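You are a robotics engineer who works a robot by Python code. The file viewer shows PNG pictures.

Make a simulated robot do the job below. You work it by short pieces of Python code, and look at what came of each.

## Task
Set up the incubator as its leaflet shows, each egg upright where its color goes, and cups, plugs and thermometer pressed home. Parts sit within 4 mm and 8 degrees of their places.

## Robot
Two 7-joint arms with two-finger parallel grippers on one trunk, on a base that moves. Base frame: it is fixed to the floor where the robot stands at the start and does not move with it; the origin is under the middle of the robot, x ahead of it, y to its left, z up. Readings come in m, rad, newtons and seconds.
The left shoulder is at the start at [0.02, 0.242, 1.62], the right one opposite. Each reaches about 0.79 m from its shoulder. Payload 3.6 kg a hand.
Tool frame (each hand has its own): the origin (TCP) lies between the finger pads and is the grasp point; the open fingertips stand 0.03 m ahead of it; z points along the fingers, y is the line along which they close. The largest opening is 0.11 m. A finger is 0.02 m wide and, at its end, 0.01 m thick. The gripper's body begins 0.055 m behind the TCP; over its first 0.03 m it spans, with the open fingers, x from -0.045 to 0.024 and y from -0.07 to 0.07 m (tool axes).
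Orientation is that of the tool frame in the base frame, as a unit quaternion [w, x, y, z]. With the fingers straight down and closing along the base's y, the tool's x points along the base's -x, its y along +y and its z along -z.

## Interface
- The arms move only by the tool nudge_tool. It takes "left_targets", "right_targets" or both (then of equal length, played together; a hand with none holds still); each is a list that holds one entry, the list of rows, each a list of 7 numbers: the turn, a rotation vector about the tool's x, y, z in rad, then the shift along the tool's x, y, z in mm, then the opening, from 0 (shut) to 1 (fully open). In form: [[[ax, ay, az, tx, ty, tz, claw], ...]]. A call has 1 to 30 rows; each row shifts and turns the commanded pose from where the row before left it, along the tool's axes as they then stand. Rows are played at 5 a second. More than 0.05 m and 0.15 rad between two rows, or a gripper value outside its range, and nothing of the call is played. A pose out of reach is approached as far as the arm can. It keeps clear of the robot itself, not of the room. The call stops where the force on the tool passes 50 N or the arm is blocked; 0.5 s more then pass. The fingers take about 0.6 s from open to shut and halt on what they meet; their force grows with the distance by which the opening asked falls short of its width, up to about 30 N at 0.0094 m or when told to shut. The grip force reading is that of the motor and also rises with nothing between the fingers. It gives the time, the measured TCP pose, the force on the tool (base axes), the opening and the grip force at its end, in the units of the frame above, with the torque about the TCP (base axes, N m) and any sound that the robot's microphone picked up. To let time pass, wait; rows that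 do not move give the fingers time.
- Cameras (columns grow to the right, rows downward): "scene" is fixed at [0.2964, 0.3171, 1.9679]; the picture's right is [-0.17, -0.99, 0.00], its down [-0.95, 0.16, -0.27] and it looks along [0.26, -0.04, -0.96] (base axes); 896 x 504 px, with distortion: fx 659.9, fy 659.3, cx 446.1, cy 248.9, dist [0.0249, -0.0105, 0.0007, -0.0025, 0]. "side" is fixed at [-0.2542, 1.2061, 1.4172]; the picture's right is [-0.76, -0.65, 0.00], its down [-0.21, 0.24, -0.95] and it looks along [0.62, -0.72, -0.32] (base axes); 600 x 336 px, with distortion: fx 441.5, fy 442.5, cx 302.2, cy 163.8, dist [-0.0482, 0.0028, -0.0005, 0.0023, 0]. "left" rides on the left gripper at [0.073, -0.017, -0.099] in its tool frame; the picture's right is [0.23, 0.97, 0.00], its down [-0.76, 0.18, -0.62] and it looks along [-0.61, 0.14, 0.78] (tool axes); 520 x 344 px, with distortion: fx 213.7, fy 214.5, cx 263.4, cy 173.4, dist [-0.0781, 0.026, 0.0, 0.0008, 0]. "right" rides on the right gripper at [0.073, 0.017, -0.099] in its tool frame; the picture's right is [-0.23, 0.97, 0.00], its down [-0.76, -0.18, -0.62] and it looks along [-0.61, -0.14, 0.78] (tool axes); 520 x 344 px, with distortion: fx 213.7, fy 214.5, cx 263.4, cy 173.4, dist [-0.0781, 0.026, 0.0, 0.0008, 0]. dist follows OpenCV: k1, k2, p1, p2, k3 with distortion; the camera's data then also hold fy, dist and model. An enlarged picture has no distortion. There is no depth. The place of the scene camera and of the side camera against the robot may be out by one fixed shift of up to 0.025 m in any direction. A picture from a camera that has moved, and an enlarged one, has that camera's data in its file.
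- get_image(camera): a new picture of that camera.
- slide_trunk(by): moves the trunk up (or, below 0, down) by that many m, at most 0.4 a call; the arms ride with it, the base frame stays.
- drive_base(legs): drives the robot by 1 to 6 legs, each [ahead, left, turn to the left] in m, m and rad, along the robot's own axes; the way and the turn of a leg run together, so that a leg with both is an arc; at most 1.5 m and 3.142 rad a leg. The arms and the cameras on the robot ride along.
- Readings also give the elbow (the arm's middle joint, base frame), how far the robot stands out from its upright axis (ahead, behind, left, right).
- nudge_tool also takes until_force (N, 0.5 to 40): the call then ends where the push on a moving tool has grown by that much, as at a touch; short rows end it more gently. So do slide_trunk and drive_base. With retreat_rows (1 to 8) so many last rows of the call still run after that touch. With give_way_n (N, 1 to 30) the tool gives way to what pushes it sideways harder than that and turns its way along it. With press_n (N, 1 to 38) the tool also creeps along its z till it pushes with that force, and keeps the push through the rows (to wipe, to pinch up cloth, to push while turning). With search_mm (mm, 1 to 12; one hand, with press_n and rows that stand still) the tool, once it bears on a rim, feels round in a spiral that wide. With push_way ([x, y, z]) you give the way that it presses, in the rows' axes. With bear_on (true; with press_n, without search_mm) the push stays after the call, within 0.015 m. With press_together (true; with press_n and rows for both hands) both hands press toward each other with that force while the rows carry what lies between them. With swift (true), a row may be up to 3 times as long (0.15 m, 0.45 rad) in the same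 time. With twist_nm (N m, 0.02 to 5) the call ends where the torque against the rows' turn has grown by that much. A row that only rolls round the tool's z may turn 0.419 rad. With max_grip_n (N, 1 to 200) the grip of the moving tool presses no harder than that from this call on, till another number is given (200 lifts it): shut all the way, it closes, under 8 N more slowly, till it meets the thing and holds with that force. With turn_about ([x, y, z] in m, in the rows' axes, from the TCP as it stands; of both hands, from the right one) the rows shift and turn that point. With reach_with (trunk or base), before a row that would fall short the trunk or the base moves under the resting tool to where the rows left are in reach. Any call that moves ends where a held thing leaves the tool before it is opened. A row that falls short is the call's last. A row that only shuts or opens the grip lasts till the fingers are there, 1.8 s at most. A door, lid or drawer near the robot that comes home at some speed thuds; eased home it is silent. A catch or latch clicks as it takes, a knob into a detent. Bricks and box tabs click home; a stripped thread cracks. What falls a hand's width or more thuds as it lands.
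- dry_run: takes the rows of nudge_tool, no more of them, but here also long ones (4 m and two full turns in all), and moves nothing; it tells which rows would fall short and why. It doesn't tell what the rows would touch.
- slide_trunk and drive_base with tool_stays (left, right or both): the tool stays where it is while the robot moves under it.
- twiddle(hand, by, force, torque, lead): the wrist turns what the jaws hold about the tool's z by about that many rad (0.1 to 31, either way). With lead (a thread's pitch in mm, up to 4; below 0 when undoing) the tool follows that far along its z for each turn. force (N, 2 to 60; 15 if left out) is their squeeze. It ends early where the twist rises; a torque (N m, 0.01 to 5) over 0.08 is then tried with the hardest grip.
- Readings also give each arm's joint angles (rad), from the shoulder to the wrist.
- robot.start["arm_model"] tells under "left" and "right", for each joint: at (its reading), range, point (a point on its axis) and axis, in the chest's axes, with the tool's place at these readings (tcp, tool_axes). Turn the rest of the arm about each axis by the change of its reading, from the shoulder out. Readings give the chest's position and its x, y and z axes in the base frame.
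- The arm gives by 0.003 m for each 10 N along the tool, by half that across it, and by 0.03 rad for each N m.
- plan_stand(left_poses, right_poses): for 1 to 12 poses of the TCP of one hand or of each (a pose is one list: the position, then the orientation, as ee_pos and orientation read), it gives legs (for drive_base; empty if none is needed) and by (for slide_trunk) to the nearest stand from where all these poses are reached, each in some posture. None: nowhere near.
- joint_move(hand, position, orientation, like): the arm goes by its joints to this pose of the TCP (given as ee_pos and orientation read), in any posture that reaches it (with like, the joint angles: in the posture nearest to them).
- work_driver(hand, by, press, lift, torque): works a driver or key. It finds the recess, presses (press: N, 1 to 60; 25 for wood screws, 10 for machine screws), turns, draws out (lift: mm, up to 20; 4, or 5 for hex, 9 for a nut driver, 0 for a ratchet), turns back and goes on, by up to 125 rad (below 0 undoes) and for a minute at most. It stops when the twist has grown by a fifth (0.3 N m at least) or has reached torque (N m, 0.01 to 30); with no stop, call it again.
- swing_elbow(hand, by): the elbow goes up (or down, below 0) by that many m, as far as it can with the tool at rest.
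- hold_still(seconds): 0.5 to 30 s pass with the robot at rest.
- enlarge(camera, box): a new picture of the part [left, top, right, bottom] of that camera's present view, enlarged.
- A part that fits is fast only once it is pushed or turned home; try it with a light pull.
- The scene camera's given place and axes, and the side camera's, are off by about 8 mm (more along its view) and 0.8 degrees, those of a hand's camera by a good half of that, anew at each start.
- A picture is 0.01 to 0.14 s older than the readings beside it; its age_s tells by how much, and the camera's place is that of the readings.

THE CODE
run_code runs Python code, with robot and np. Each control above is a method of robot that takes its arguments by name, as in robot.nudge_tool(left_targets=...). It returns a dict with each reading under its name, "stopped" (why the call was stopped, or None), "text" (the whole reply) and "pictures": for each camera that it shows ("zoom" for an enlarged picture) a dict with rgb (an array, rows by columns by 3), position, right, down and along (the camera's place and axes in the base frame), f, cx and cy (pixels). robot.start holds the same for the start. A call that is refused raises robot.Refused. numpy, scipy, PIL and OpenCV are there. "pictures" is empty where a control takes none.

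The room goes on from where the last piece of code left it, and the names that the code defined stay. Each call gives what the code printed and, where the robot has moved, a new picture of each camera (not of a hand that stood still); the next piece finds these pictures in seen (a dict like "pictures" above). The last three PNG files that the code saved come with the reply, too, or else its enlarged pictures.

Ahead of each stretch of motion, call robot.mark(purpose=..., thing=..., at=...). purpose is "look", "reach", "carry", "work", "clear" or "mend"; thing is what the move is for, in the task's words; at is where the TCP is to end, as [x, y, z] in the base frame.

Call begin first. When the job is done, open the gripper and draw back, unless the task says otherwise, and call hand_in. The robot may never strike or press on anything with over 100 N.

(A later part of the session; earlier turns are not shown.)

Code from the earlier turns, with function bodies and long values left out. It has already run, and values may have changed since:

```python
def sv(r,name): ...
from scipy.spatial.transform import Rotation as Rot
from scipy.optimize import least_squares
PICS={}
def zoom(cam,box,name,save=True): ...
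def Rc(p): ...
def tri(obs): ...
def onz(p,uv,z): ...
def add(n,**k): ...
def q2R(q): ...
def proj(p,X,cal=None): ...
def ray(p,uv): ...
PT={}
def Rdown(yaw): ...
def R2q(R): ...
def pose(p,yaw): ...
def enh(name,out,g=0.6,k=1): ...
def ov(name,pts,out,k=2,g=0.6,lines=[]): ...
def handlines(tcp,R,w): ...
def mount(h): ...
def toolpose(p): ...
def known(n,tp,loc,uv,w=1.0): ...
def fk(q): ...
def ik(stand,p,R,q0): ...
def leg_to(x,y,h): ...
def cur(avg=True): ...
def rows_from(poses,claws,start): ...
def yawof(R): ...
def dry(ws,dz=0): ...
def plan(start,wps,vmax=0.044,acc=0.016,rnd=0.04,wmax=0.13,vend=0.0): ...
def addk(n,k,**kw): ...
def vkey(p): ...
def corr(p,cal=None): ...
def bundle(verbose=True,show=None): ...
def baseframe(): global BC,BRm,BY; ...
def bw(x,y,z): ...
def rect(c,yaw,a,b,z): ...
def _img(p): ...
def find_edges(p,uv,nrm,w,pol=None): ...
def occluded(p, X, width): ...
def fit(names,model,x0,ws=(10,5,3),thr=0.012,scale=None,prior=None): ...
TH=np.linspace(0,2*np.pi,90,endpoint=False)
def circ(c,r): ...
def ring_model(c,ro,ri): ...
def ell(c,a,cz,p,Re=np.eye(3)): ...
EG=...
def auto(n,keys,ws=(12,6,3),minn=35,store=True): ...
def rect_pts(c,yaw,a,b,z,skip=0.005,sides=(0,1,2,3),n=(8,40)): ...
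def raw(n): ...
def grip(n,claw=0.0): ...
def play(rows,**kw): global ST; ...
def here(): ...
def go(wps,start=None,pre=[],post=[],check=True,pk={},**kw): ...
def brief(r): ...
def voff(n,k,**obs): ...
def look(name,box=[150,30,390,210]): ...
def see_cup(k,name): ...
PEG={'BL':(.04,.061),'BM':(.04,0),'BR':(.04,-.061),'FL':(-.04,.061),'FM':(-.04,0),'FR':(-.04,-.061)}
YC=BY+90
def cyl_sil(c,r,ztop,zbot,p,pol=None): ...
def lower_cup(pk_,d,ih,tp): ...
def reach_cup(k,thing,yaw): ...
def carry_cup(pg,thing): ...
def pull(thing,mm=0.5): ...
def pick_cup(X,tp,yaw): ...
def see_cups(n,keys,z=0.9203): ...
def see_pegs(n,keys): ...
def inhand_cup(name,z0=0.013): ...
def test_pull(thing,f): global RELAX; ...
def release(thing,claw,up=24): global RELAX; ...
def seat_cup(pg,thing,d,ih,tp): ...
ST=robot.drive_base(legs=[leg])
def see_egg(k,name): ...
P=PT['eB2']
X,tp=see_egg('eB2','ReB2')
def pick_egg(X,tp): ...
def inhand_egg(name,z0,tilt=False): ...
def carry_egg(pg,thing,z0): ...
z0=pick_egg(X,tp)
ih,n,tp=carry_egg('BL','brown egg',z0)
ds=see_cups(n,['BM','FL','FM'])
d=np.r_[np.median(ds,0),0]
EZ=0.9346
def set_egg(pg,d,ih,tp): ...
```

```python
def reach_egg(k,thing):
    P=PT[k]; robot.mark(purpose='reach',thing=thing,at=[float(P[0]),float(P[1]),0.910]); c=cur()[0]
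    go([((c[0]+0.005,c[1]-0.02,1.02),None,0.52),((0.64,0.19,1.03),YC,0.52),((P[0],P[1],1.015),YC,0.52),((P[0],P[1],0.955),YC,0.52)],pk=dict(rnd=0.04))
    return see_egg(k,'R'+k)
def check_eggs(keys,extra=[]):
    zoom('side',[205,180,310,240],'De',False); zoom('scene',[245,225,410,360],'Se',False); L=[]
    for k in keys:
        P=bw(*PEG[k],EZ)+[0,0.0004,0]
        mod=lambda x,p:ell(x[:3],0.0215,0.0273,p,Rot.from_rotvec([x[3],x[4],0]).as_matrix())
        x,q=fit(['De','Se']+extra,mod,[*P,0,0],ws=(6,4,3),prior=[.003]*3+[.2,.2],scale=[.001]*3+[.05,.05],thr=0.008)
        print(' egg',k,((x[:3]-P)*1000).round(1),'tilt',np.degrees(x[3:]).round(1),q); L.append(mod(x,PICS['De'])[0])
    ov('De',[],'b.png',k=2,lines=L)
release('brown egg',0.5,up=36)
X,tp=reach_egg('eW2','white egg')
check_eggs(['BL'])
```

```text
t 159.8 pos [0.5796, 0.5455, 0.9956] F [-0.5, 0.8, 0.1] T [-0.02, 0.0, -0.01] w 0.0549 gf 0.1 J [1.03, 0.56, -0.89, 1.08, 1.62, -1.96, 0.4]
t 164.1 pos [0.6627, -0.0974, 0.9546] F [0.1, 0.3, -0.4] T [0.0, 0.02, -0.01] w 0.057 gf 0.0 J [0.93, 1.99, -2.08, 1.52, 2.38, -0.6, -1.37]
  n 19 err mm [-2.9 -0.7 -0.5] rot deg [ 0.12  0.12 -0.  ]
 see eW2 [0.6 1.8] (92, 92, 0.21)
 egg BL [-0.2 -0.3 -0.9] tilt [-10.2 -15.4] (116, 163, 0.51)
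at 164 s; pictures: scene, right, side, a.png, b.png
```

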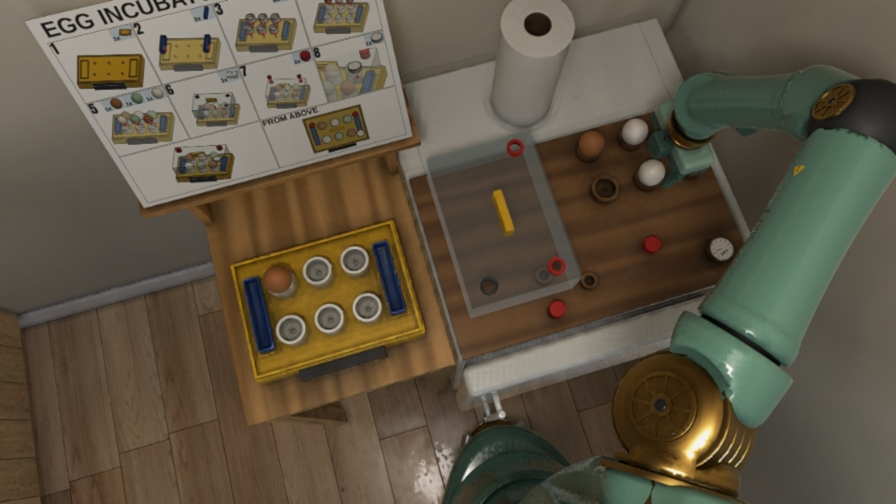

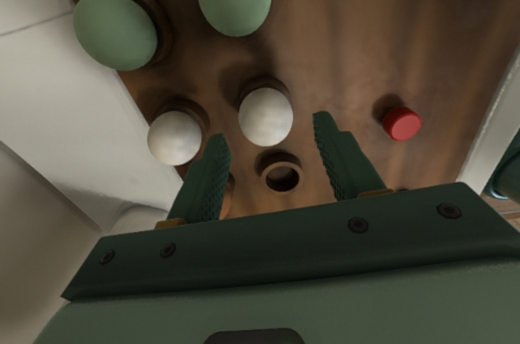

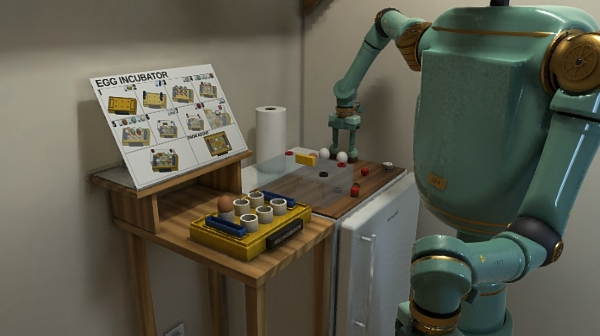

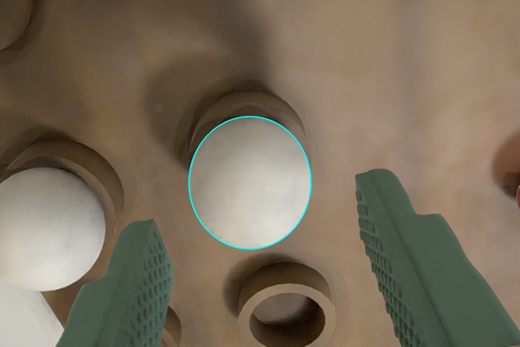

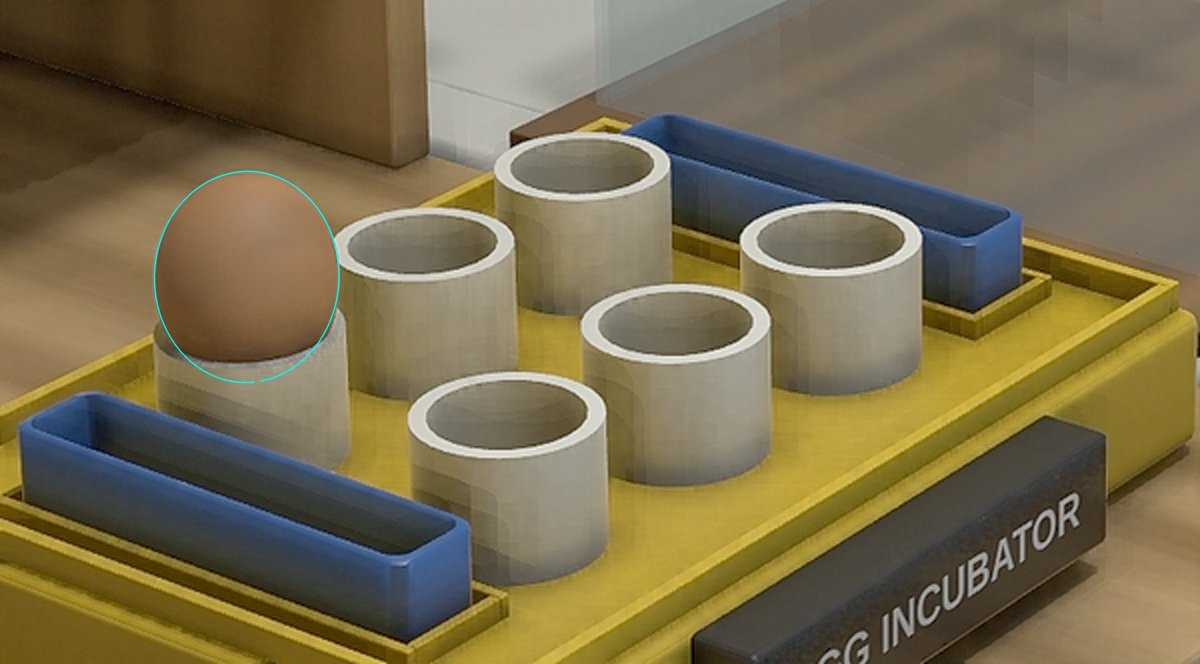

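```python
def eggsil(c,p,a,cz,kk,Re=np.eye(3),hide_below=None,rim_r=0.0226):
    o,_=corr(p);c=np.array(c);Sg=Re@np.diag([a,a,cz]);v=np.linalg.solve(Sg,o-c);d=np.linalg.norm(v);v=v/d
    u1=np.cross(v,[0.3,0.9,0.1]);u1/=np.linalg.norm(u1);u2=np.cross(v,u1);rr=np.sqrt(1-1/d**2)
    U=np.cos(TH)[:,None]*u1+np.sin(TH)[:,None]*u2;T=-np.sin(TH)[:,None]*u1+np.cos(TH)[:,None]*u2
    S_=v/d+rr*U; S2=S_.copy(); S2[:,:2]*=(1-kk*S_[:,2:3])
    X=c+S2@Sg.T;return X,(X+0.01*U@Sg.T,X+0.01*T@Sg.T),None
def edges_for(n,model,x,w,thr,zmin=None):
    p=PICS[n];X,Xo,pol=model(x,p);uv=proj(p,X)
    tg=proj(p,Xo[1])-uv;tg/=np.linalg.norm(tg,axis=1)[:,None];nr=np.stack([tg[:,1],-tg[:,0]],1)
    nr*=np.sign(((proj(p,Xo[0])-uv)*nr).sum(1))[:,None]
    t,m=find_edges(p,uv,nr,w,pol);ok=(m>thr)&~occluded(p,X,p.get('w',0.0))
    if zmin is not None: ok&=X[:,2]>zmin
    return p,uv+nr*t[:,None],nr,ok
V=[('S0eggs',k) for k in EG]+[('D0eggs',k) for k in('eG1','eG2','eW2')]+[('R3e','eB2'),('R3e','eW2'),('R3e','eB1'),('R7e','eG1'),('R7e','eG2'),('ReB2','eB2'),('ReW2','eW2')]
def cen(n,k,off):
    o,R=corr(PICS[n]); v=PT[k]-o; v/=np.linalg.norm(v); e1_=np.cross(v,[0,0,1.]);e1_/=np.linalg.norm(e1_); return PT[k]+off[0]*e1_+off[1]*np.cross(v,e1_)
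x=np.r_[0.0215,0.0273,0.0,np.zeros(2*len(V))]
for w in(12,6,3,3):
    mods=[(lambda x,p,i=i,n=n,k=k:eggsil(cen(n,k,x[3+2*i:5+2*i]),p,*x[:3])) for i,(n,k) in enumerate(V)]
    data=[edges_for(n,m,x,w if n[0]=='R' else min(w,5),0.01,0.877) for (n,k),m in zip(V,mods)]
    f=lambda y:[((proj(p,m(y,p)[0])-e)*nr).sum(1)[ok] for m,(p,e,nr,ok) in zip(mods,data)]
    x=least_squares(lambda y:np.concatenate(f(y)),x,loss='cauchy',f_scale=0.6 if w<6 else 2,x_scale=np.r_[.001,.001,.05,np.full(2*len(V),.001)]).x
print(x[:3]); ES=tuple(x[:3])
for (n,k),r_,i in zip(V,f(x),range(99)): print(n,k,len(r_),np.round(np.median(np.abs(r_)),2),np.round(np.mean(np.clip(r_,-1,1)),2),(x[3+2*i:5+2*i]*1000).round(1))
```

```text
[ 0.0215586   0.02696851 -0.01025002]
S0eggs eB1 72 0.02 0.02 [0.1 0. ]
S0eggs eW1 69 0.02 -0.03 [ 0.1 -0. ]
S0eggs eG1 66 0.02 -0.07 [0.1 0. ]
S0eggs eB2 75 0.23 0.05 [0.1 0.1]
S0eggs eW2 71 0.02 -0.05 [0.1 0.1]
S0eggs eG2 67 0.02 -0.03 [0.2 0.1]
D0eggs eG1 55 0.23 0.01 [-0.4 -0.1]
D0eggs eG2 55 0.24 0.06 [-0.4 -0.1]
D0eggs eW2 58 0.23 -0.06 [-0.2 -0.1]
R3e eB2 74 0.22 -0.13 [-0.   0.1]
R3e eW2 64 0.26 -0.22 [ 0.  -0.1]
R3e eB1 61 0.23 -0.05 [-0.2  0.2]
R7e eG1 63 0.01 -0.06 [-0. -0.]
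R7e eG2 75 0.24 -0.25 [ 0.  -0.1]
ReB2 eB2 88 0.5 0.51 [-0.5 -2. ]
ReW2 eW2 90 0.26 0.26 [ 0.4 -1.6]
at 164 s; pictures: none, as the robot has not moved
```

```python
EA,EC=0.02155,0.027
def egg_tilt(P,names,zmin,thr=0.008,mask=None):
    # common centre and tilt, plus a small free shift for each view
    def mk(i): 
        def m(x,p):
            o,R=corr(p); return eggsil(x[:3]+R[:,:2]@x[5+2*i:7+2*i],p,EA,EC,0,Rot.from_rotvec([x[3],x[4],0]).as_matrix())
        return m
    mods=[mk(i) for i in range(len(names))]; x0=np.r_[P,0,0,np.zeros(2*len(names))]; x=x0.copy()
    pr=np.r_[[.002]*3,.3,.3,np.full(2*len(names),.0005)]
    for w in(10,5,3,3):
        data=[edges_for(n,m,x,w if PICS[n]['cam']=='right' else min(w,5),thr,zmin) for n,m in zip(names,mods)]
        if mask is not None: data=[(p,e,nr,ok&mask(p,m(x,p)[0])) for m,(p,e,nr,ok) in zip(mods,data)]
        f=lambda y:[((proj(p,m(y,p)[0])-e)*nr).sum(1)[ok] for m,(p,e,nr,ok) in zip(mods,data)]
        x=least_squares(lambda y:np.concatenate(f(y)+[(y-x0)/pr*0.5]),x,loss='cauchy',f_scale=0.6 if w<6 else 2,x_scale=np.r_[[.001]*3,.05,.05,np.full(2*len(names),.001)]).x
    return x,[(len(r_),round(float(np.median(np.abs(r_))),2) if len(r_) else None) for r_ in f(x)],mods
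def check_eggs(keys,extra=[],fresh=True):
    if fresh: zoom('side',[205,180,310,240],'De',False); zoom('scene',[245,235,395,345],'Se',False)
    L=[];L2=[]
    for k in keys:
        P=bw(*PEG[k],EZ)+[0,0.0004,0]
        x,q,mods=egg_tilt(P,['De','Se']+extra,0.9235)
        print(' egg',k,((x[:3]-P)*1000).round(1),'tilt',np.degrees(x[3:5]).round(1),q); L.append(mods[0](x,PICS['De'])[0]); L2.append(mods[1](x,PICS['Se'])[0])
    ov('De',[],'b.png',k=2,lines=L); ov('Se',[],'c.png',k=1,lines=L2)
check_eggs(['BL'])
for k in('eG1','eG2'):
    x,q,_=egg_tilt(PT[k],['D0eggs','S0eggs'],0.877); print(k,np.degrees(x[3:5]).round(1),q)
```

```text
egg BL [-1.5 -0.   5.7] tilt [-5.4 -7.6] [(55, 0.25), (81, 0.42)]
eG1 [0.5 0.2] [(55, 0.24), (67, 0.01)]
eG2 [-0.1  0.5] [(55, 0.26), (68, 0.03)]
at 164 s; pictures: b.png, c.png
```

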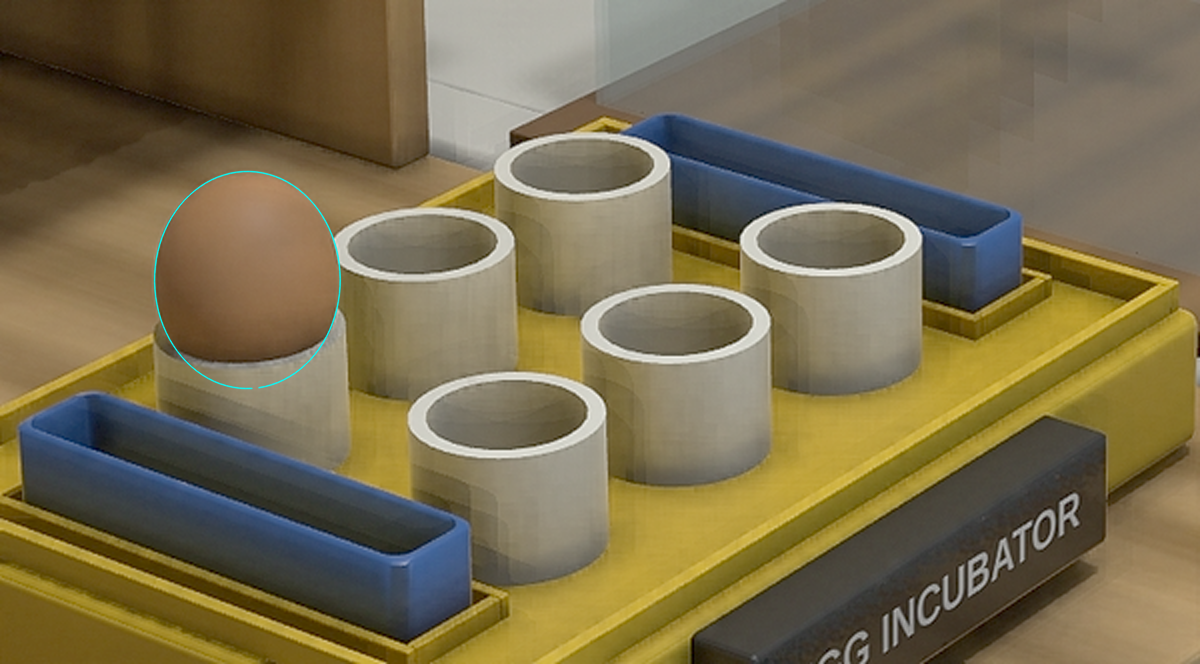

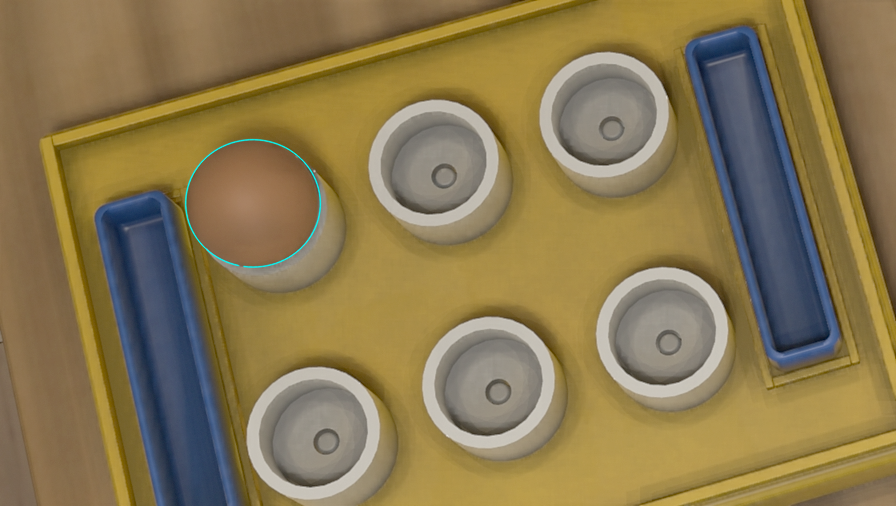

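```python
def egg_tilt(P,names,zmin,thr=0.008,mask=None,sp=.001):
    def mk(i): 
        def m(x,p):
            o,R=corr(p); return eggsil(x[:3]+R[:,:2]@x[5+2*i:7+2*i],p,EA,EC,0,Rot.from_rotvec([x[3],x[4],0]).as_matrix())
        return m
    mods=[mk(i) for i in range(len(names))]; x0=np.r_[P,0,0,np.zeros(2*len(names))]; x=x0.copy()
    pr=np.r_[[sp]*3,.3,.3,np.full(2*len(names),.0007)]
    for w in(10,5,3,3):
        data=[edges_for(n,m,x,w if PICS[n]['cam']=='right' else min(w,5),thr,zmin) for n,m in zip(names,mods)]
        if mask is not None: data=[(p,e,nr,ok&mask(p,m(x,p)[0])) for m,(p,e,nr,ok) in zip(mods,data)]
        f=lambda y:[((proj(p,m(y,p)[0])-e)*nr).sum(1)[ok] for m,(p,e,nr,ok) in zip(mods,data)]
        fs=0.6 if w<6 else 2; rob=lambda r:np.sign(r)*fs*np.sqrt(np.log1p((r/fs)**2))
        x=least_squares(lambda y:np.r_[rob(np.concatenate(f(y))),(y-x0)/pr],x,x_scale=np.r_[[.001]*3,.05,.05,np.full(2*len(names),.001)]).x
    global LASTRES; LASTRES=[(np.degrees(TH[ok]).round(),r_.round(1)) for r_,(p,e,nr,ok) in zip(f(x),data)]
    return x,[(len(r_),round(float(np.median(np.abs(r_))),2) if len(r_) else None) for r_ in f(x)],mods
zoom('scene',[240,255,320,300],'Sb',False); zoom('side',[205,192,255,220],'Db',False)
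P=bw(*PEG['BL'],EZ)+[0,0.0004,0]
for names in(['Sb'],['Db'],['Sb','Db']):
    x,q,mods=egg_tilt(P,names,0.9235); print(names,((x[:3]-P)*1000).round(1),(x[5:]*1000).round(1),np.degrees(x[3:5]).round(1),q)
print(LASTRES)
ov('Sb',[],'b.png',k=2,lines=[eggsil(P,PICS['Sb'],EA,EC,0)[0]]); ov('Db',[],'c.png',k=2,lines=[eggsil(P,PICS['Db'],EA,EC,0)[0]])
```

```text
['Sb'] [-0.2 -0.3 -0.7] [0.1 0.1] [-0.4 -1.1] [(79, 0.26)]
['Db'] [-0.3 -0.  -0.3] [0.1 0.2] [ 3.7 13.2] [(36, 0.38)]
['Sb', 'Db'] [-0.2 -0.4 -0.1] [ 0.1  0.3 -0.  -0.5] [-0.3 -1.1] [(79, 0.27), (34, 1.06)]
[(array([  0.,   4.,   8.,  12.,  16.,  20.,  24.,  28.,  32.,  36.,  40.,
        44.,  48.,  52.,  56.,  60.,  64.,  68.,  72.,  76.,  80.,  88.,
       108., 112., 116., 120., 124., 128., 132., 136., 140., 148., 152.,
       156., 160., 164., 168., 172., 176., 180., 184., 188., 192., 196.,
       200., 204., 208., 212., 216., 220., 224., 228., 232., 236., 240.,
       244., 248., 252., 256., 260., 264., 268., 272., 276., 280., 284.,
       304., 308., 312., 316., 320., 324., 332., 336., 340., 344., 348.,
       352., 356.]), array([ 0.7,  0.2,  0.2,  0.7,  0.3,  0.3,  0. , -0.5,  0. ,  0. , -0.2,
        0.6,  0.1, -0.2, -0.2, -0.2,  0.3, -0.9, -0.7, -0.9, -0.2, -0.7,
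        1.3,  1.1,  0.6,  1.3,  0.8,  0.5,  1. ,  1. ,  0.8,  1. ,  0.3,
        0.5,  0.3,  0. ,  0.3, -0.2, -0.5,  0. ,  0.3,  0. ,  0.3,  0. ,
       -0.2, -0.2, -0.7,  0.3,  0. , -0.2,  0.3,  0. ,  0.3,  0.3, -0.2,
        0.5,  0.3,  0. ,  0.3, -0.2, -0.5,  0. , -0.2,  0.3,  0. ,  0.3,
       -0.3,  0.2,  0.5,  0.2, -0.3, -1. ,  0.2,  0.7,  0.2,  0.5,  1. ,
        0.5,  0.2])), (array([ 68.,  76.,  80.,  84.,  88.,  92.,  96., 100., 104., 108., 144.,
       152., 156., 160., 168., 172., 176., 180., 184., 188., 192., 196.,
       200., 204., 212., 216., 264., 268., 272., 276., 280., 284., 288.,
       292.]), array([-1.5, -1.5, -1. , -0.5, -0.5,  1. ,  1.5,  2. ,  0.3,  3.3, -1.6,
        0.8,  1.8, -1.7, -2. ,  0.2,  0.2, -0.6, -0.2,  0.1, -1. , -0.8,
        0.2, -1.8,  2.3, -0.2,  1.5,  1.2,  0.7, -0.1, -1.1, -1.6, -2.1,
       -3.1]))]
at 164 s; pictures: b.png, c.png
```

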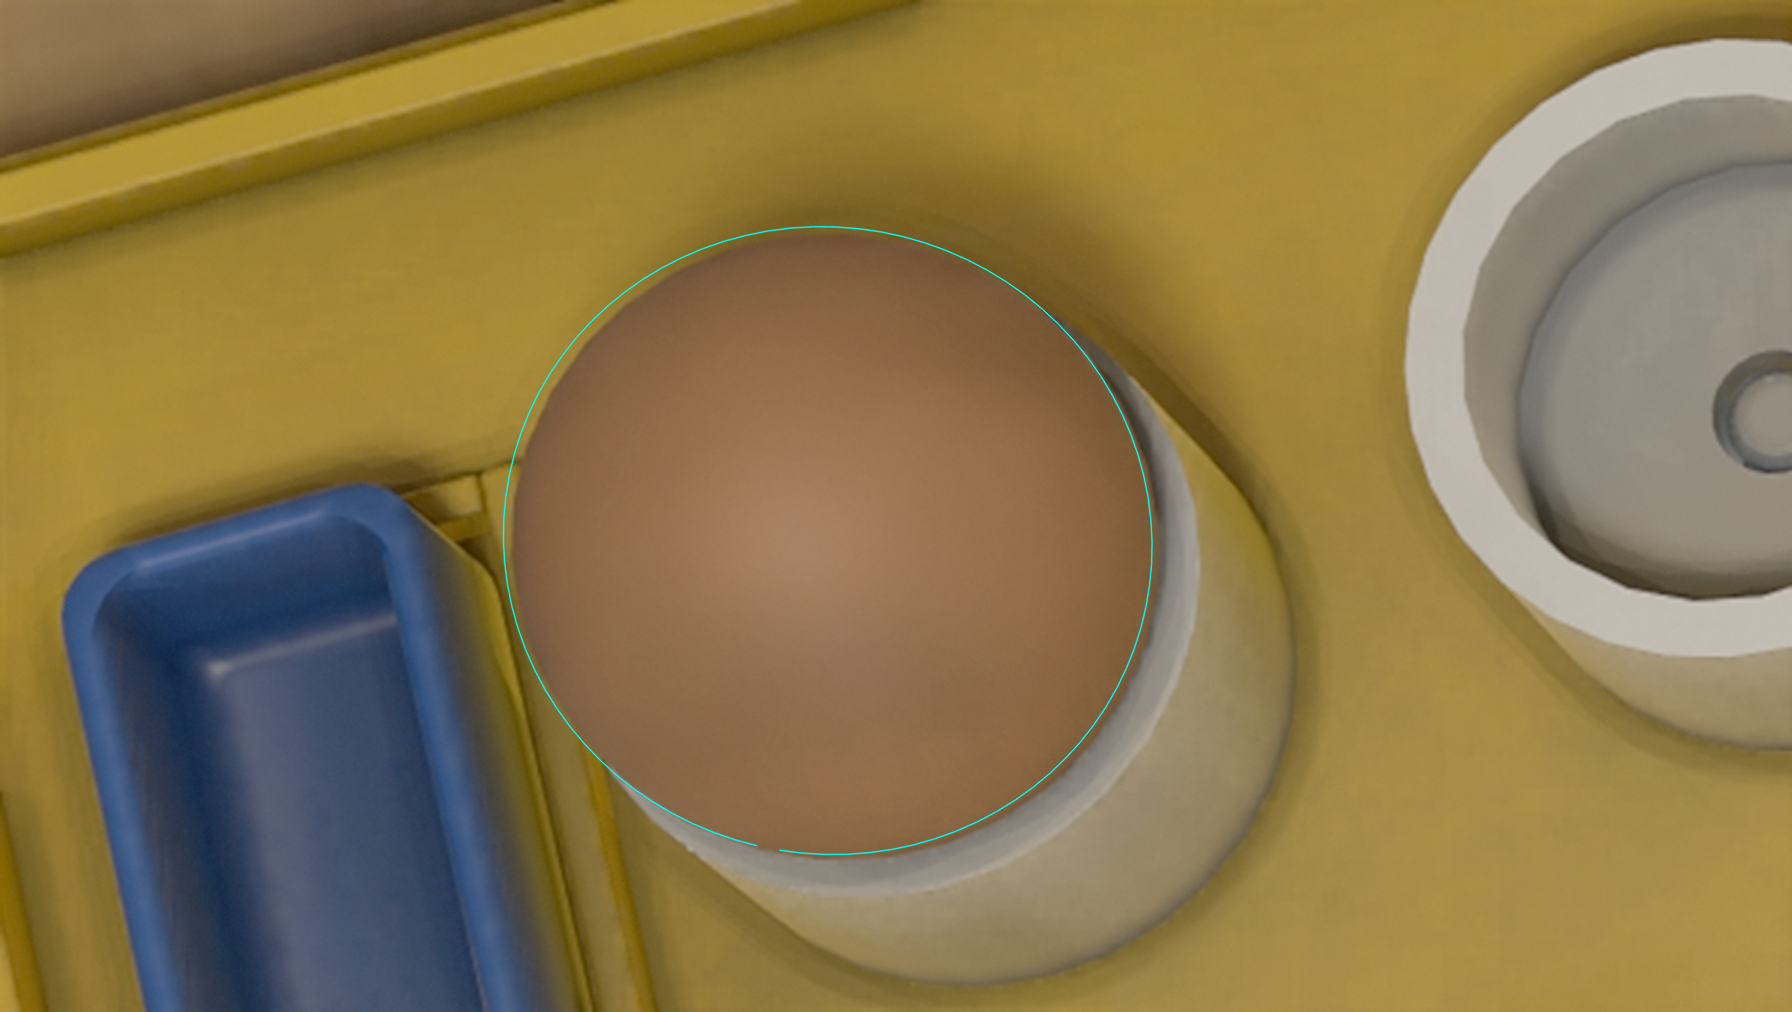

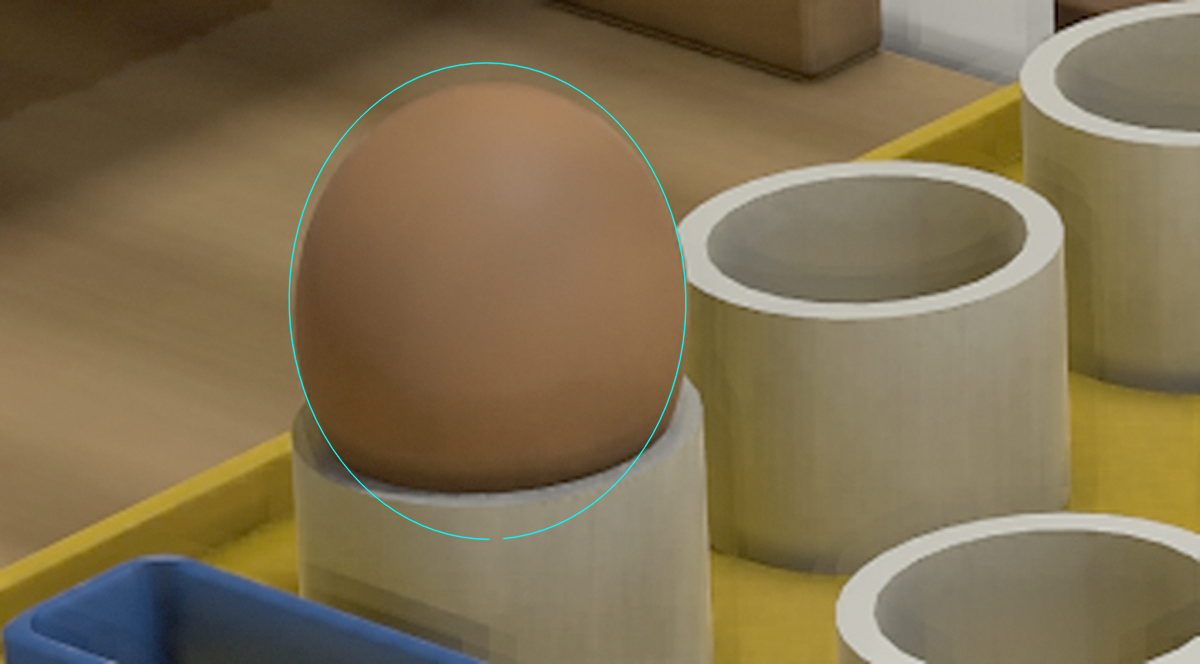

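```python
EZ=0.9327
P=bw(*PEG['BL'],EZ)+[0,0.0002,0]
x,q,mods=egg_tilt(P,['Sb','Db'],0.9235); print(((x[:3]-P)*1000).round(1),(x[5:]*1000).round(1),np.degrees(x[3:5]).round(1),q)
assert np.degrees(np.linalg.norm(x[3:5]))<4
z0=pick_egg(X,tp)
ih,n,tp=carry_egg('BM','white egg',z0)
ds=see_cups(n,['BR','FM','FR']); d=np.r_[np.median(ds,0),0]; print(d)
```

```text
[-0.1 -0.  -0.2] [-0.2 -0.1  0.3  0.1] [ 0.1 -0.9] [(67, 0.23), (55, 0.49)]
t 165.4 pos [0.6655, -0.0944, 0.9106] F [-0.1, 0.9, -0.2] T [0.01, 0.02, -0.01] w 0.057 gf 0.1 J [1.08, 1.86, -2.29, 1.4, 2.48, -0.52, -1.47]
  n 4 err mm [ 0.5 -0.5 -0. ] rot deg [ 0.12  0.07 -0.04]
t 167.0 pos [0.6655, -0.0954, 0.91] F [-3.3, 0.3, 0.6] T [0.01, 0.07, 0.02] w 0.0408 gf 5.8 J [1.07, 1.86, -2.29, 1.41, 2.47, -0.52, -1.46]
t 171.7 pos [0.586, 0.4826, 0.978] F [-0.1, 0.2, -1.1] T [0.02, -0.03, 0.01] w 0.0408 gf 5.4 J [0.83, 0.7, -0.76, 1.34, 1.62, -2.0, 0.45]
  n 21 err mm [ 1.5 -1.1 -0.4] rot deg [-0.05 -0.07 -0.11]
 egg in hand [ 0.75 -0.44 21.38] (64, 66, 0.13)
  cup BR [ 0.99 -0.5 ] (140, 140, 0.22)
  cup FM [ 0.76 -0.49] (182, 182, 0.0)
  cup FR [ 0.81 -0.64] (78, 78, 0.23)
[ 0.00081141 -0.0004963   0.        ]
at 172 s; pictures: scene, right, side, a.png
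```

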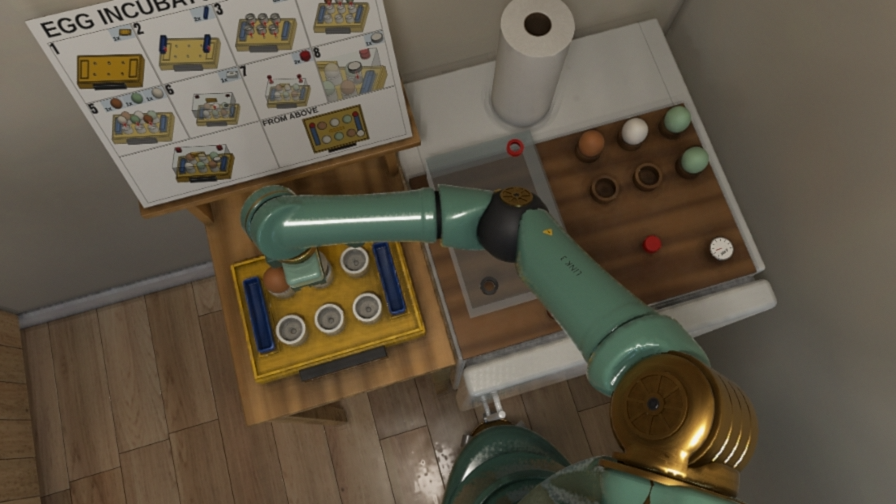

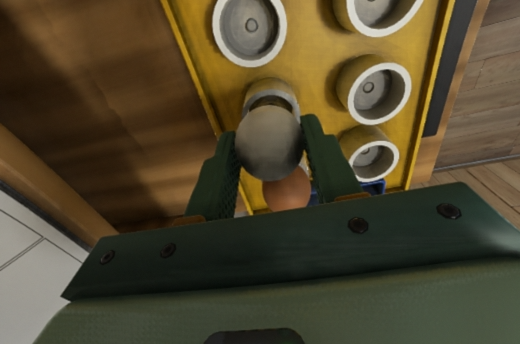

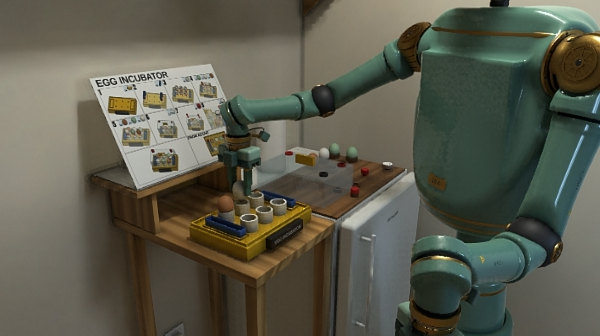

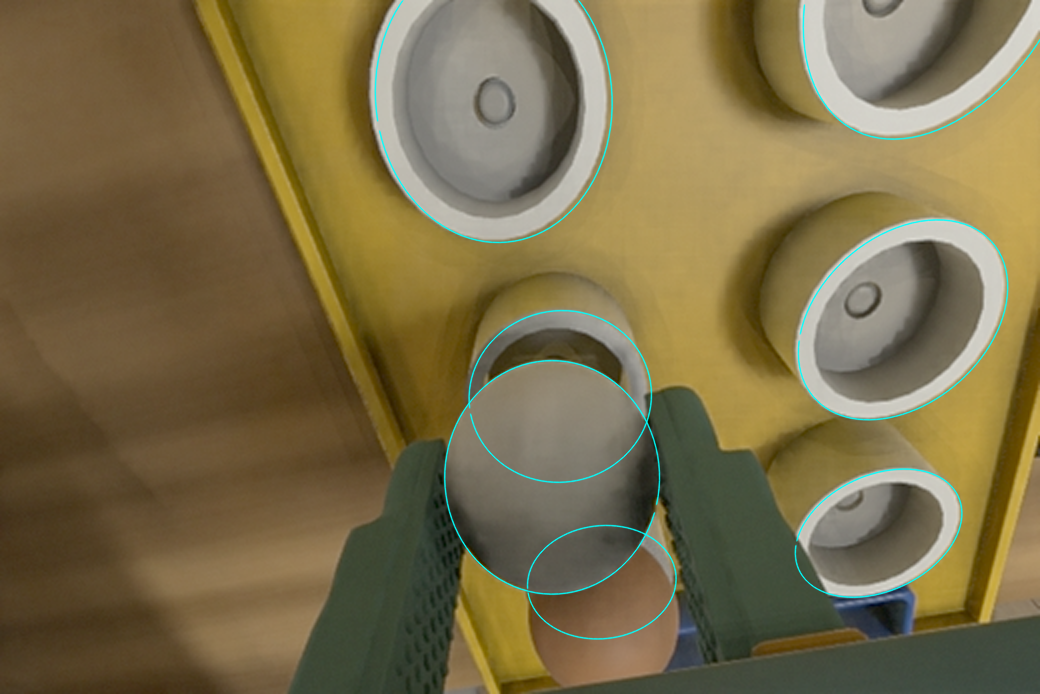

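```python
def egg_after(pg):
    n,tp=look('Ra'+pg,[190,50,350,180]); P=bw(*PEG[pg],EZ)
    x,q,mods=egg_tilt(P,[n],0.9215,sp=0.0015); print(' placed',pg,((x[:3]-P)*1000).round(1),'tilt',np.degrees(x[3:5]).round(1),q)
    ov(n,[],'b.png',k=1,lines=[mods[0](x,PICS[n])[0]]); return np.degrees(np.linalg.norm(x[3:5]))
r=set_egg('BM',d,ih,tp); assert cur()[0][2]-EZ-ih[2]<0.0045
release('white egg',0.5,up=38); t=egg_after('BM'); assert t<6
X,tp=reach_egg('eG2','green egg')
```

```text
shift [-1.7  1. ]
t 173.9 pos [0.5844, 0.4839, 0.9558] F [0.7, 1.4, -0.9] T [0.07, -0.04, -0.03] w 0.0408 gf 5.4 J [0.8, 0.68, -0.76, 1.3, 1.56, -1.93, 0.4]
   | stopped in row 9 (right hand): the force on the tool changed by as much as was asked; the commanded pose now lies on the row's line, as far along as the tool got
  n 9 err mm [-0.3  0.2  3.6] rot deg [ 0.12 -0.08 -0.1 ]
 z over seat 2.1
t 175.2 pos [0.5842, 0.4845, 0.9926] F [0.0, -0.6, -0.2] T [0.03, -0.03, 0.0] w 0.0552 gf 0.1 J [0.85, 0.72, -0.76, 1.36, 1.66, -2.04, 0.49]
 placed BM [ 0.   1.5 -0.4] tilt [-0.1  0.2] [(86, 0.03)]
t 179.7 pos [0.6749, -0.1757, 0.959] F [-0.5, -0.4, 0.4] T [-0.02, 0.02, -0.02] w 0.0574 gf 0.1 J [1.31, 2.08, -2.31, 1.24, 2.46, -0.85, -1.56]
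  n 20 err mm [ 0.5 -0.3  3.4] rot deg [-0.13 -0.02 -0.09]
 see eG2 [1.1 0.6] (92, 92, 0.01)
at 180 s; pictures: scene, right, side, b.png, a.png
```

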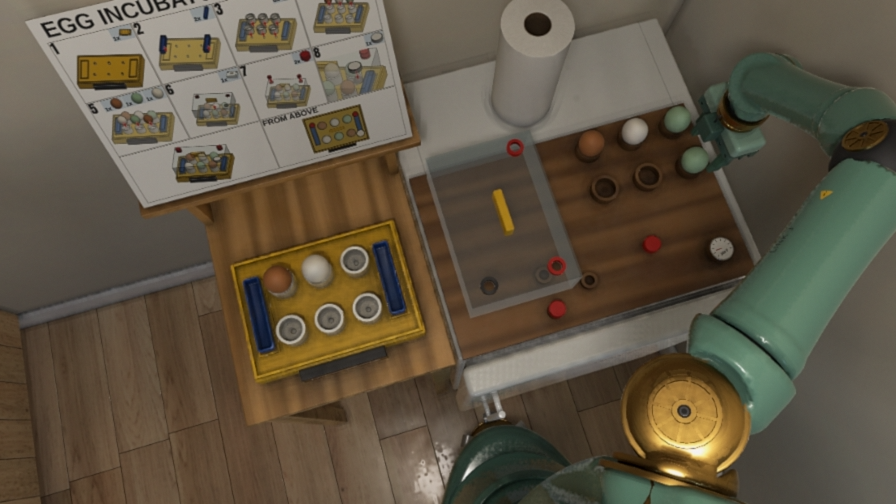

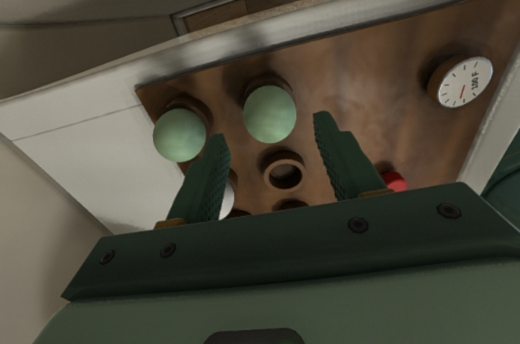

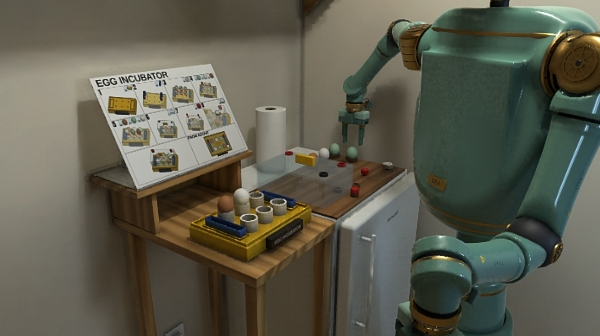

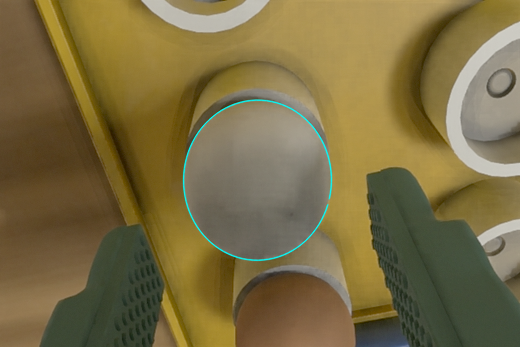

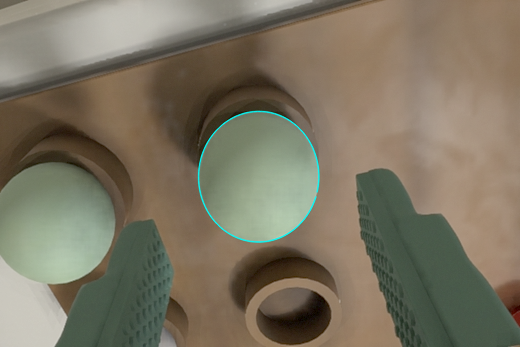

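```python
z0=pick_egg(X,tp)
ih,n,tp=carry_egg('BR','green egg',z0)
ds=see_cups(n,['BR','FR','FM']); d=np.r_[np.median(ds,0),0]; print(d); assert np.linalg.norm(d)<0.004 and abs(ih[2]-z0)<0.003 and abs(ih[0])<0.004
r=set_egg('BR',d,ih,tp); assert cur()[0][2]-EZ-ih[2]<0.0045
release('green egg',0.5,up=38); t=egg_after('BR'); assert t<6
X,tp=reach_egg('eW1','white egg')
```

```text
t 180.9 pos [0.6759, -0.1758, 0.9089] F [0.1, -0.3, -0.3] T [-0.01, -0.02, 0.03] w 0.0574 gf 0.0 J [1.64, 2.07, -2.53, 1.12, 2.32, -0.87, -1.52]
  n 4 err mm [-0.1 -0.5 -0.7] rot deg [-0.15  0.01 -0.13]
t 182.4 pos [0.6759, -0.1755, 0.909] F [-0.6, 0.4, 0.4] T [-0.01, 0.02, 0.03] w 0.0412 gf 4.7 J [1.64, 2.07, -2.53, 1.12, 2.32, -0.87, -1.52]
t 187.0 pos [0.5892, 0.4221, 0.9788] F [0.0, -0.2, -0.3] T [-0.02, 0.02, 0.01] w 0.0412 gf 5.6 J [0.9, 0.99, -1.07, 1.56, 1.74, -1.74, 0.45]
  n 21 err mm [-2.2 -0.8  0.5] rot deg [-0.26  0.11 -0.05]
 egg in hand [-0.16 -0.46 20.42] (65, 68, 0.2)
  cup BR [ 1.45 -0.51] (59, 79, 0.24)
  cup FR [ 1.49 -0.57] (182, 182, 0.01)
  cup FM [ 1.54 -0.55] (108, 108, 0.01)
[ 0.00151514 -0.00056262  0.        ]
 shift [ 2.6 -0.4]
t 189.4 pos [0.5926, 0.4231, 0.9545] F [-2.6, -0.8, 0.4] T [-0.02, 0.08, -0.01] w 0.0412 gf 4.9 J [0.87, 0.96, -1.07, 1.5, 1.69, -1.69, 0.4]
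   | stopped in row 9 (right hand): the force on the tool changed by as much as was asked; the commanded pose now lies on the row's line, as far along as the tool got
  n 9 err mm [0.1 0.8 2.7] rot deg [-0.16  0.21 -0.05]
 z over seat 1.2
t 190.5 pos [0.5919, 0.422, 0.9927] F [0.4, -0.6, -0.5] T [0.02, 0.01, -0.01] w 0.0547 gf 0.1 J [0.92, 1.01, -1.06, 1.58, 1.77, -1.77, 0.46]
 placed BR [0.7 0.9 0.6] tilt [-1.6  0.5] [(83, 0.18)]
t 194.3 pos [0.7485, -0.0874, 0.956] F [0.9, -0.8, 0.4] T [-0.01, -0.02, -0.02] w 0.0571 gf 0.0 J [1.03, 1.8, -2.08, 1.12, 2.63, -0.87, -1.45]
  n 17 err mm [ 2.7  0.5 -0. ] rot deg [ 0.05 -0.   -0.02]
 see eW1 [0.8 0.9] (92, 92, 0.08)
at 194 s; pictures: scene, right, side, b.png, a.png
```

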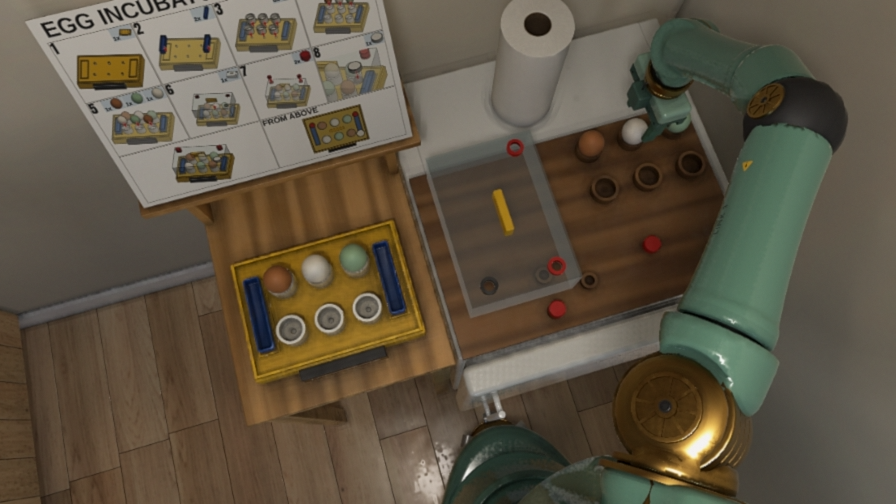

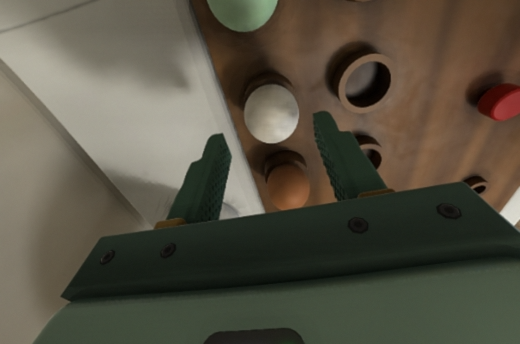

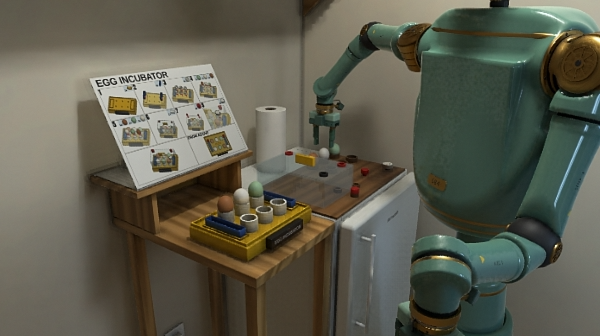

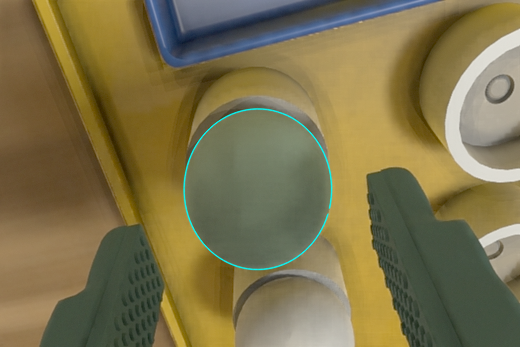

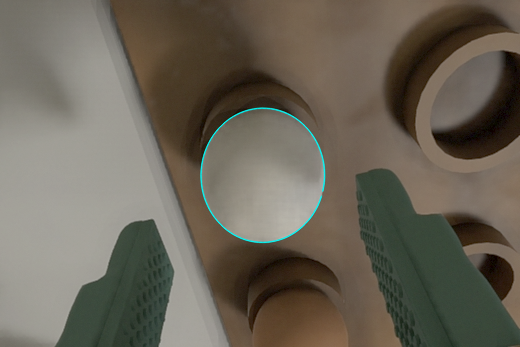

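```python
z0=pick_egg(X,tp)
ih,n,tp=carry_egg('FL','white egg',z0)
ds=see_cups(n,['FL','FM']); d=np.r_[np.median(ds,0),0]; print(d); assert np.linalg.norm(d)<0.004 and abs(ih[2]-z0)<0.003 and abs(ih[0])<0.004
r=set_egg('FL',d,ih,tp); assert cur()[0][2]-EZ-ih[2]<0.0045
release('white egg',0.5,up=38); t=egg_after('FL'); assert t<6
X,tp=reach_egg('eG1','green egg')
```

```text
t 195.4 pos [0.7462, -0.0864, 0.9118] F [0.8, -0.4, -0.5] T [-0.04, 0.01, 0.0] w 0.0571 gf 0.2 J [1.15, 1.65, -2.4, 1.0, 2.88, -0.77, -1.64]
  n 4 err mm [0.8 0.8 1.3] rot deg [ 0.07 -0.04  0.02]
t 197.0 pos [0.7457, -0.0853, 0.9114] F [-0.7, -0.4, 0.2] T [0.0, 0.02, -0.01] w 0.0412 gf 5.5 J [1.19, 1.66, -2.43, 1.0, 2.88, -0.78, -1.64]
t 202.1 pos [0.4966, 0.5344, 0.9797] F [-0.7, -0.2, -0.6] T [0.02, 0.0, -0.02] w 0.0412 gf 4.4 J [1.02, 0.61, -1.11, 1.38, 1.69, -1.89, 0.68]
  n 23 err mm [-1.  -1.5  0.8] rot deg [-0.07  0.1  -0.05]
 egg in hand [ 0.29 -0.46 22.65] (63, 66, 0.19)
  cup FL [2.   0.34] (59, 72, 0.2)
  cup FM [2.05 0.08] (152, 152, 0.22)
[2.04545075e-03 7.91836248e-05 0.00000000e+00]
 shift [1.5 2.2]
t 204.3 pos [0.4984, 0.5345, 0.9572] F [1.2, -0.2, 0.5] T [-0.05, 0.02, 0.01] w 0.0412 gf 5.3 J [0.99, 0.58, -1.11, 1.31, 1.63, -1.83, 0.62]
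   | stopped in row 9 (right hand): the force on the tool changed by as much as was asked; the commanded pose now lies on the row's line, as far along as the tool got
  n 9 err mm [-2.2 -0.9  3.5] rot deg [-0.15  0.13 -0.05]
 z over seat 2.0
t 205.6 pos [0.498, 0.5365, 0.9941] F [0.1, -0.3, 0.7] T [0.0, 0.04, 0.0] w 0.055 gf 0.0 J [1.04, 0.62, -1.11, 1.38, 1.72, -1.92, 0.7]
 placed FL [0.6 0.4 0.9] tilt [-1.  -0.5] [(90, 0.13)]
t 210.5 pos [0.7556, -0.1676, 0.9555] F [-0.1, -0.3, 0.7] T [0.03, 0.05, 0.02] w 0.057 gf 0.0 J [2.03, 1.99, -2.46, 0.73, 2.23, -1.31, -1.47]
  n 21 err mm [ 1.4 -0.  -0.1] rot deg [0.13 0.07 0.39]
 see eG1 [1.2 1.3] (92, 92, 0.01)
at 210 s; pictures: scene, right, side, b.png, a.png
```

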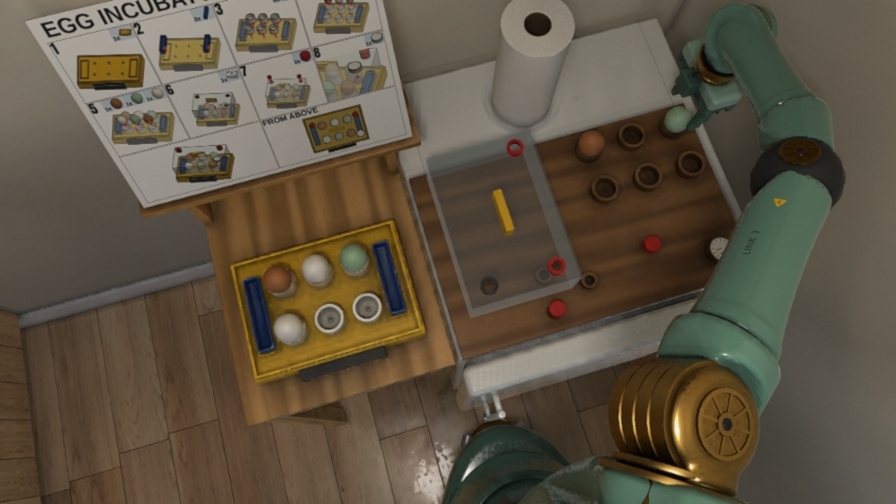

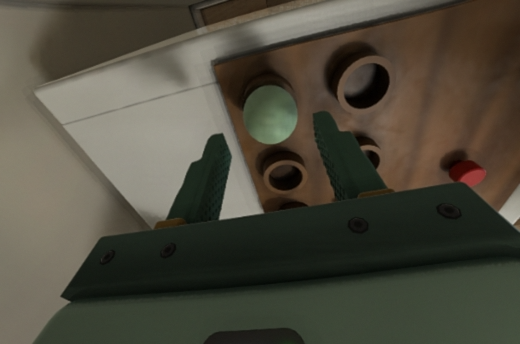

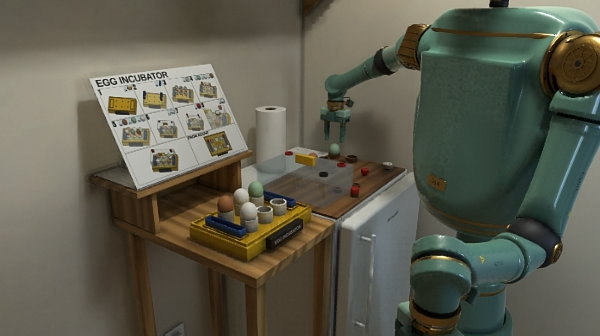

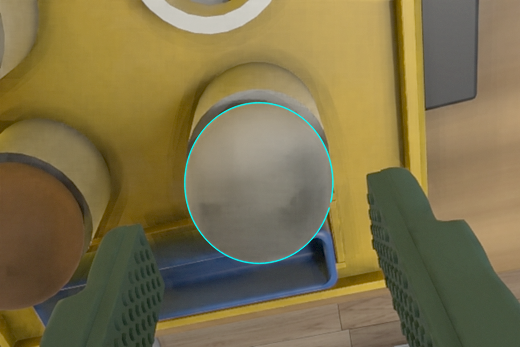

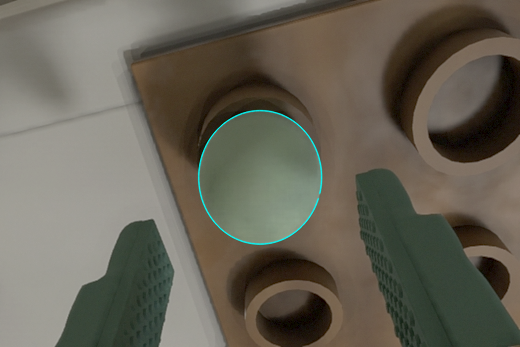

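```python
z0=pick_egg(X,tp)
ih,n,tp=carry_egg('FM','green egg',z0)
ds=see_cups(n,['FM','FR']); d=np.r_[np.median(ds,0),0]; print(d); assert np.linalg.norm(d)<0.004 and abs(ih[2]-z0)<0.003 and abs(ih[0])<0.004
r=set_egg('FM',d,ih,tp); assert cur()[0][2]-EZ-ih[2]<0.0045
release('green egg',0.5,up=38); t=egg_after('FM'); assert t<6
X,tp=reach_egg('eB1','brown egg')
```

```text
t 211.7 pos [0.7544, -0.1662, 0.9123] F [-0.3, -1.2, 0.5] T [-0.02, 0.0, 0.04] w 0.057 gf 0.1 J [2.47, 2.05, -2.58, 0.52, 1.97, -1.37, -1.53]
  n 4 err mm [-1.3 -0.2  1.9] rot deg [ 0.18  0.05 -0.18]
t 213.0 pos [0.7548, -0.1661, 0.9124] F [2.8, -0.4, -0.1] T [-0.01, -0.06, 0.01] w 0.0409 gf 5.2 J [2.44, 2.05, -2.56, 0.55, 1.96, -1.36, -1.52]
t 218.0 pos [0.5023, 0.4729, 0.9814] F [-0.1, -0.5, -1.1] T [0.01, -0.03, 0.02] w 0.0407 gf 8.4 J [1.48, 0.83, -1.89, 1.63, 1.83, -1.37, 0.65]
  n 23 err mm [-2.7 -2.2  0.6] rot deg [ 0.03 -0.12 -0.12]
 egg in hand [ 0.05 -0.47 23.18] (63, 65, 0.18)
  cup FM [-0.15 -1.5 ] (56, 78, 0.25)
  cup FR [-0.07 -1.37] (141, 145, 0.45)
[-7.46197513e-05 -1.36668389e-03  0.00000000e+00]
 shift [1.7 1.1]
t 220.4 pos [0.5051, 0.4753, 0.9579] F [-0.7, -0.9, 0.0] T [-0.03, 0.01, 0.0] w 0.0407 gf 8.5 J [1.43, 0.81, -1.89, 1.58, 1.79, -1.32, 0.62]
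   | stopped in row 9 (right hand): the force on the tool changed by as much as was asked; the commanded pose now lies on the row's line, as far along as the tool got
  n 9 err mm [0.2 2.5 3.3] rot deg [ 0.01 -0.13 -0.12]
 z over seat 1.8
t 221.7 pos [0.504, 0.4743, 0.9954] F [-0.2, 0.1, -0.6] T [-0.02, 0.03, 0.0] w 0.0549 gf 0.1 J [1.5, 0.85, -1.88, 1.65, 1.85, -1.4, 0.66]
 placed FM [0.4 0.6 1.1] tilt [-1.3  0.5] [(86, 0.23)]
t 225.4 pos [0.7395, -0.0069, 0.9544] F [-0.1, 0.3, 2.0] T [0.01, -0.05, -0.02] w 0.0573 gf 0.0 J [1.71, 1.9, -2.27, 1.32, 2.02, -1.14, -0.89]
  n 17 err mm [ 3.4  0.7 -1.3] rot deg [-0.1   0.07  0.31]
 see eB1 [1.4 0.7] (81, 88, 0.24)
at 225 s; pictures: scene, right, side, b.png, a.png
```

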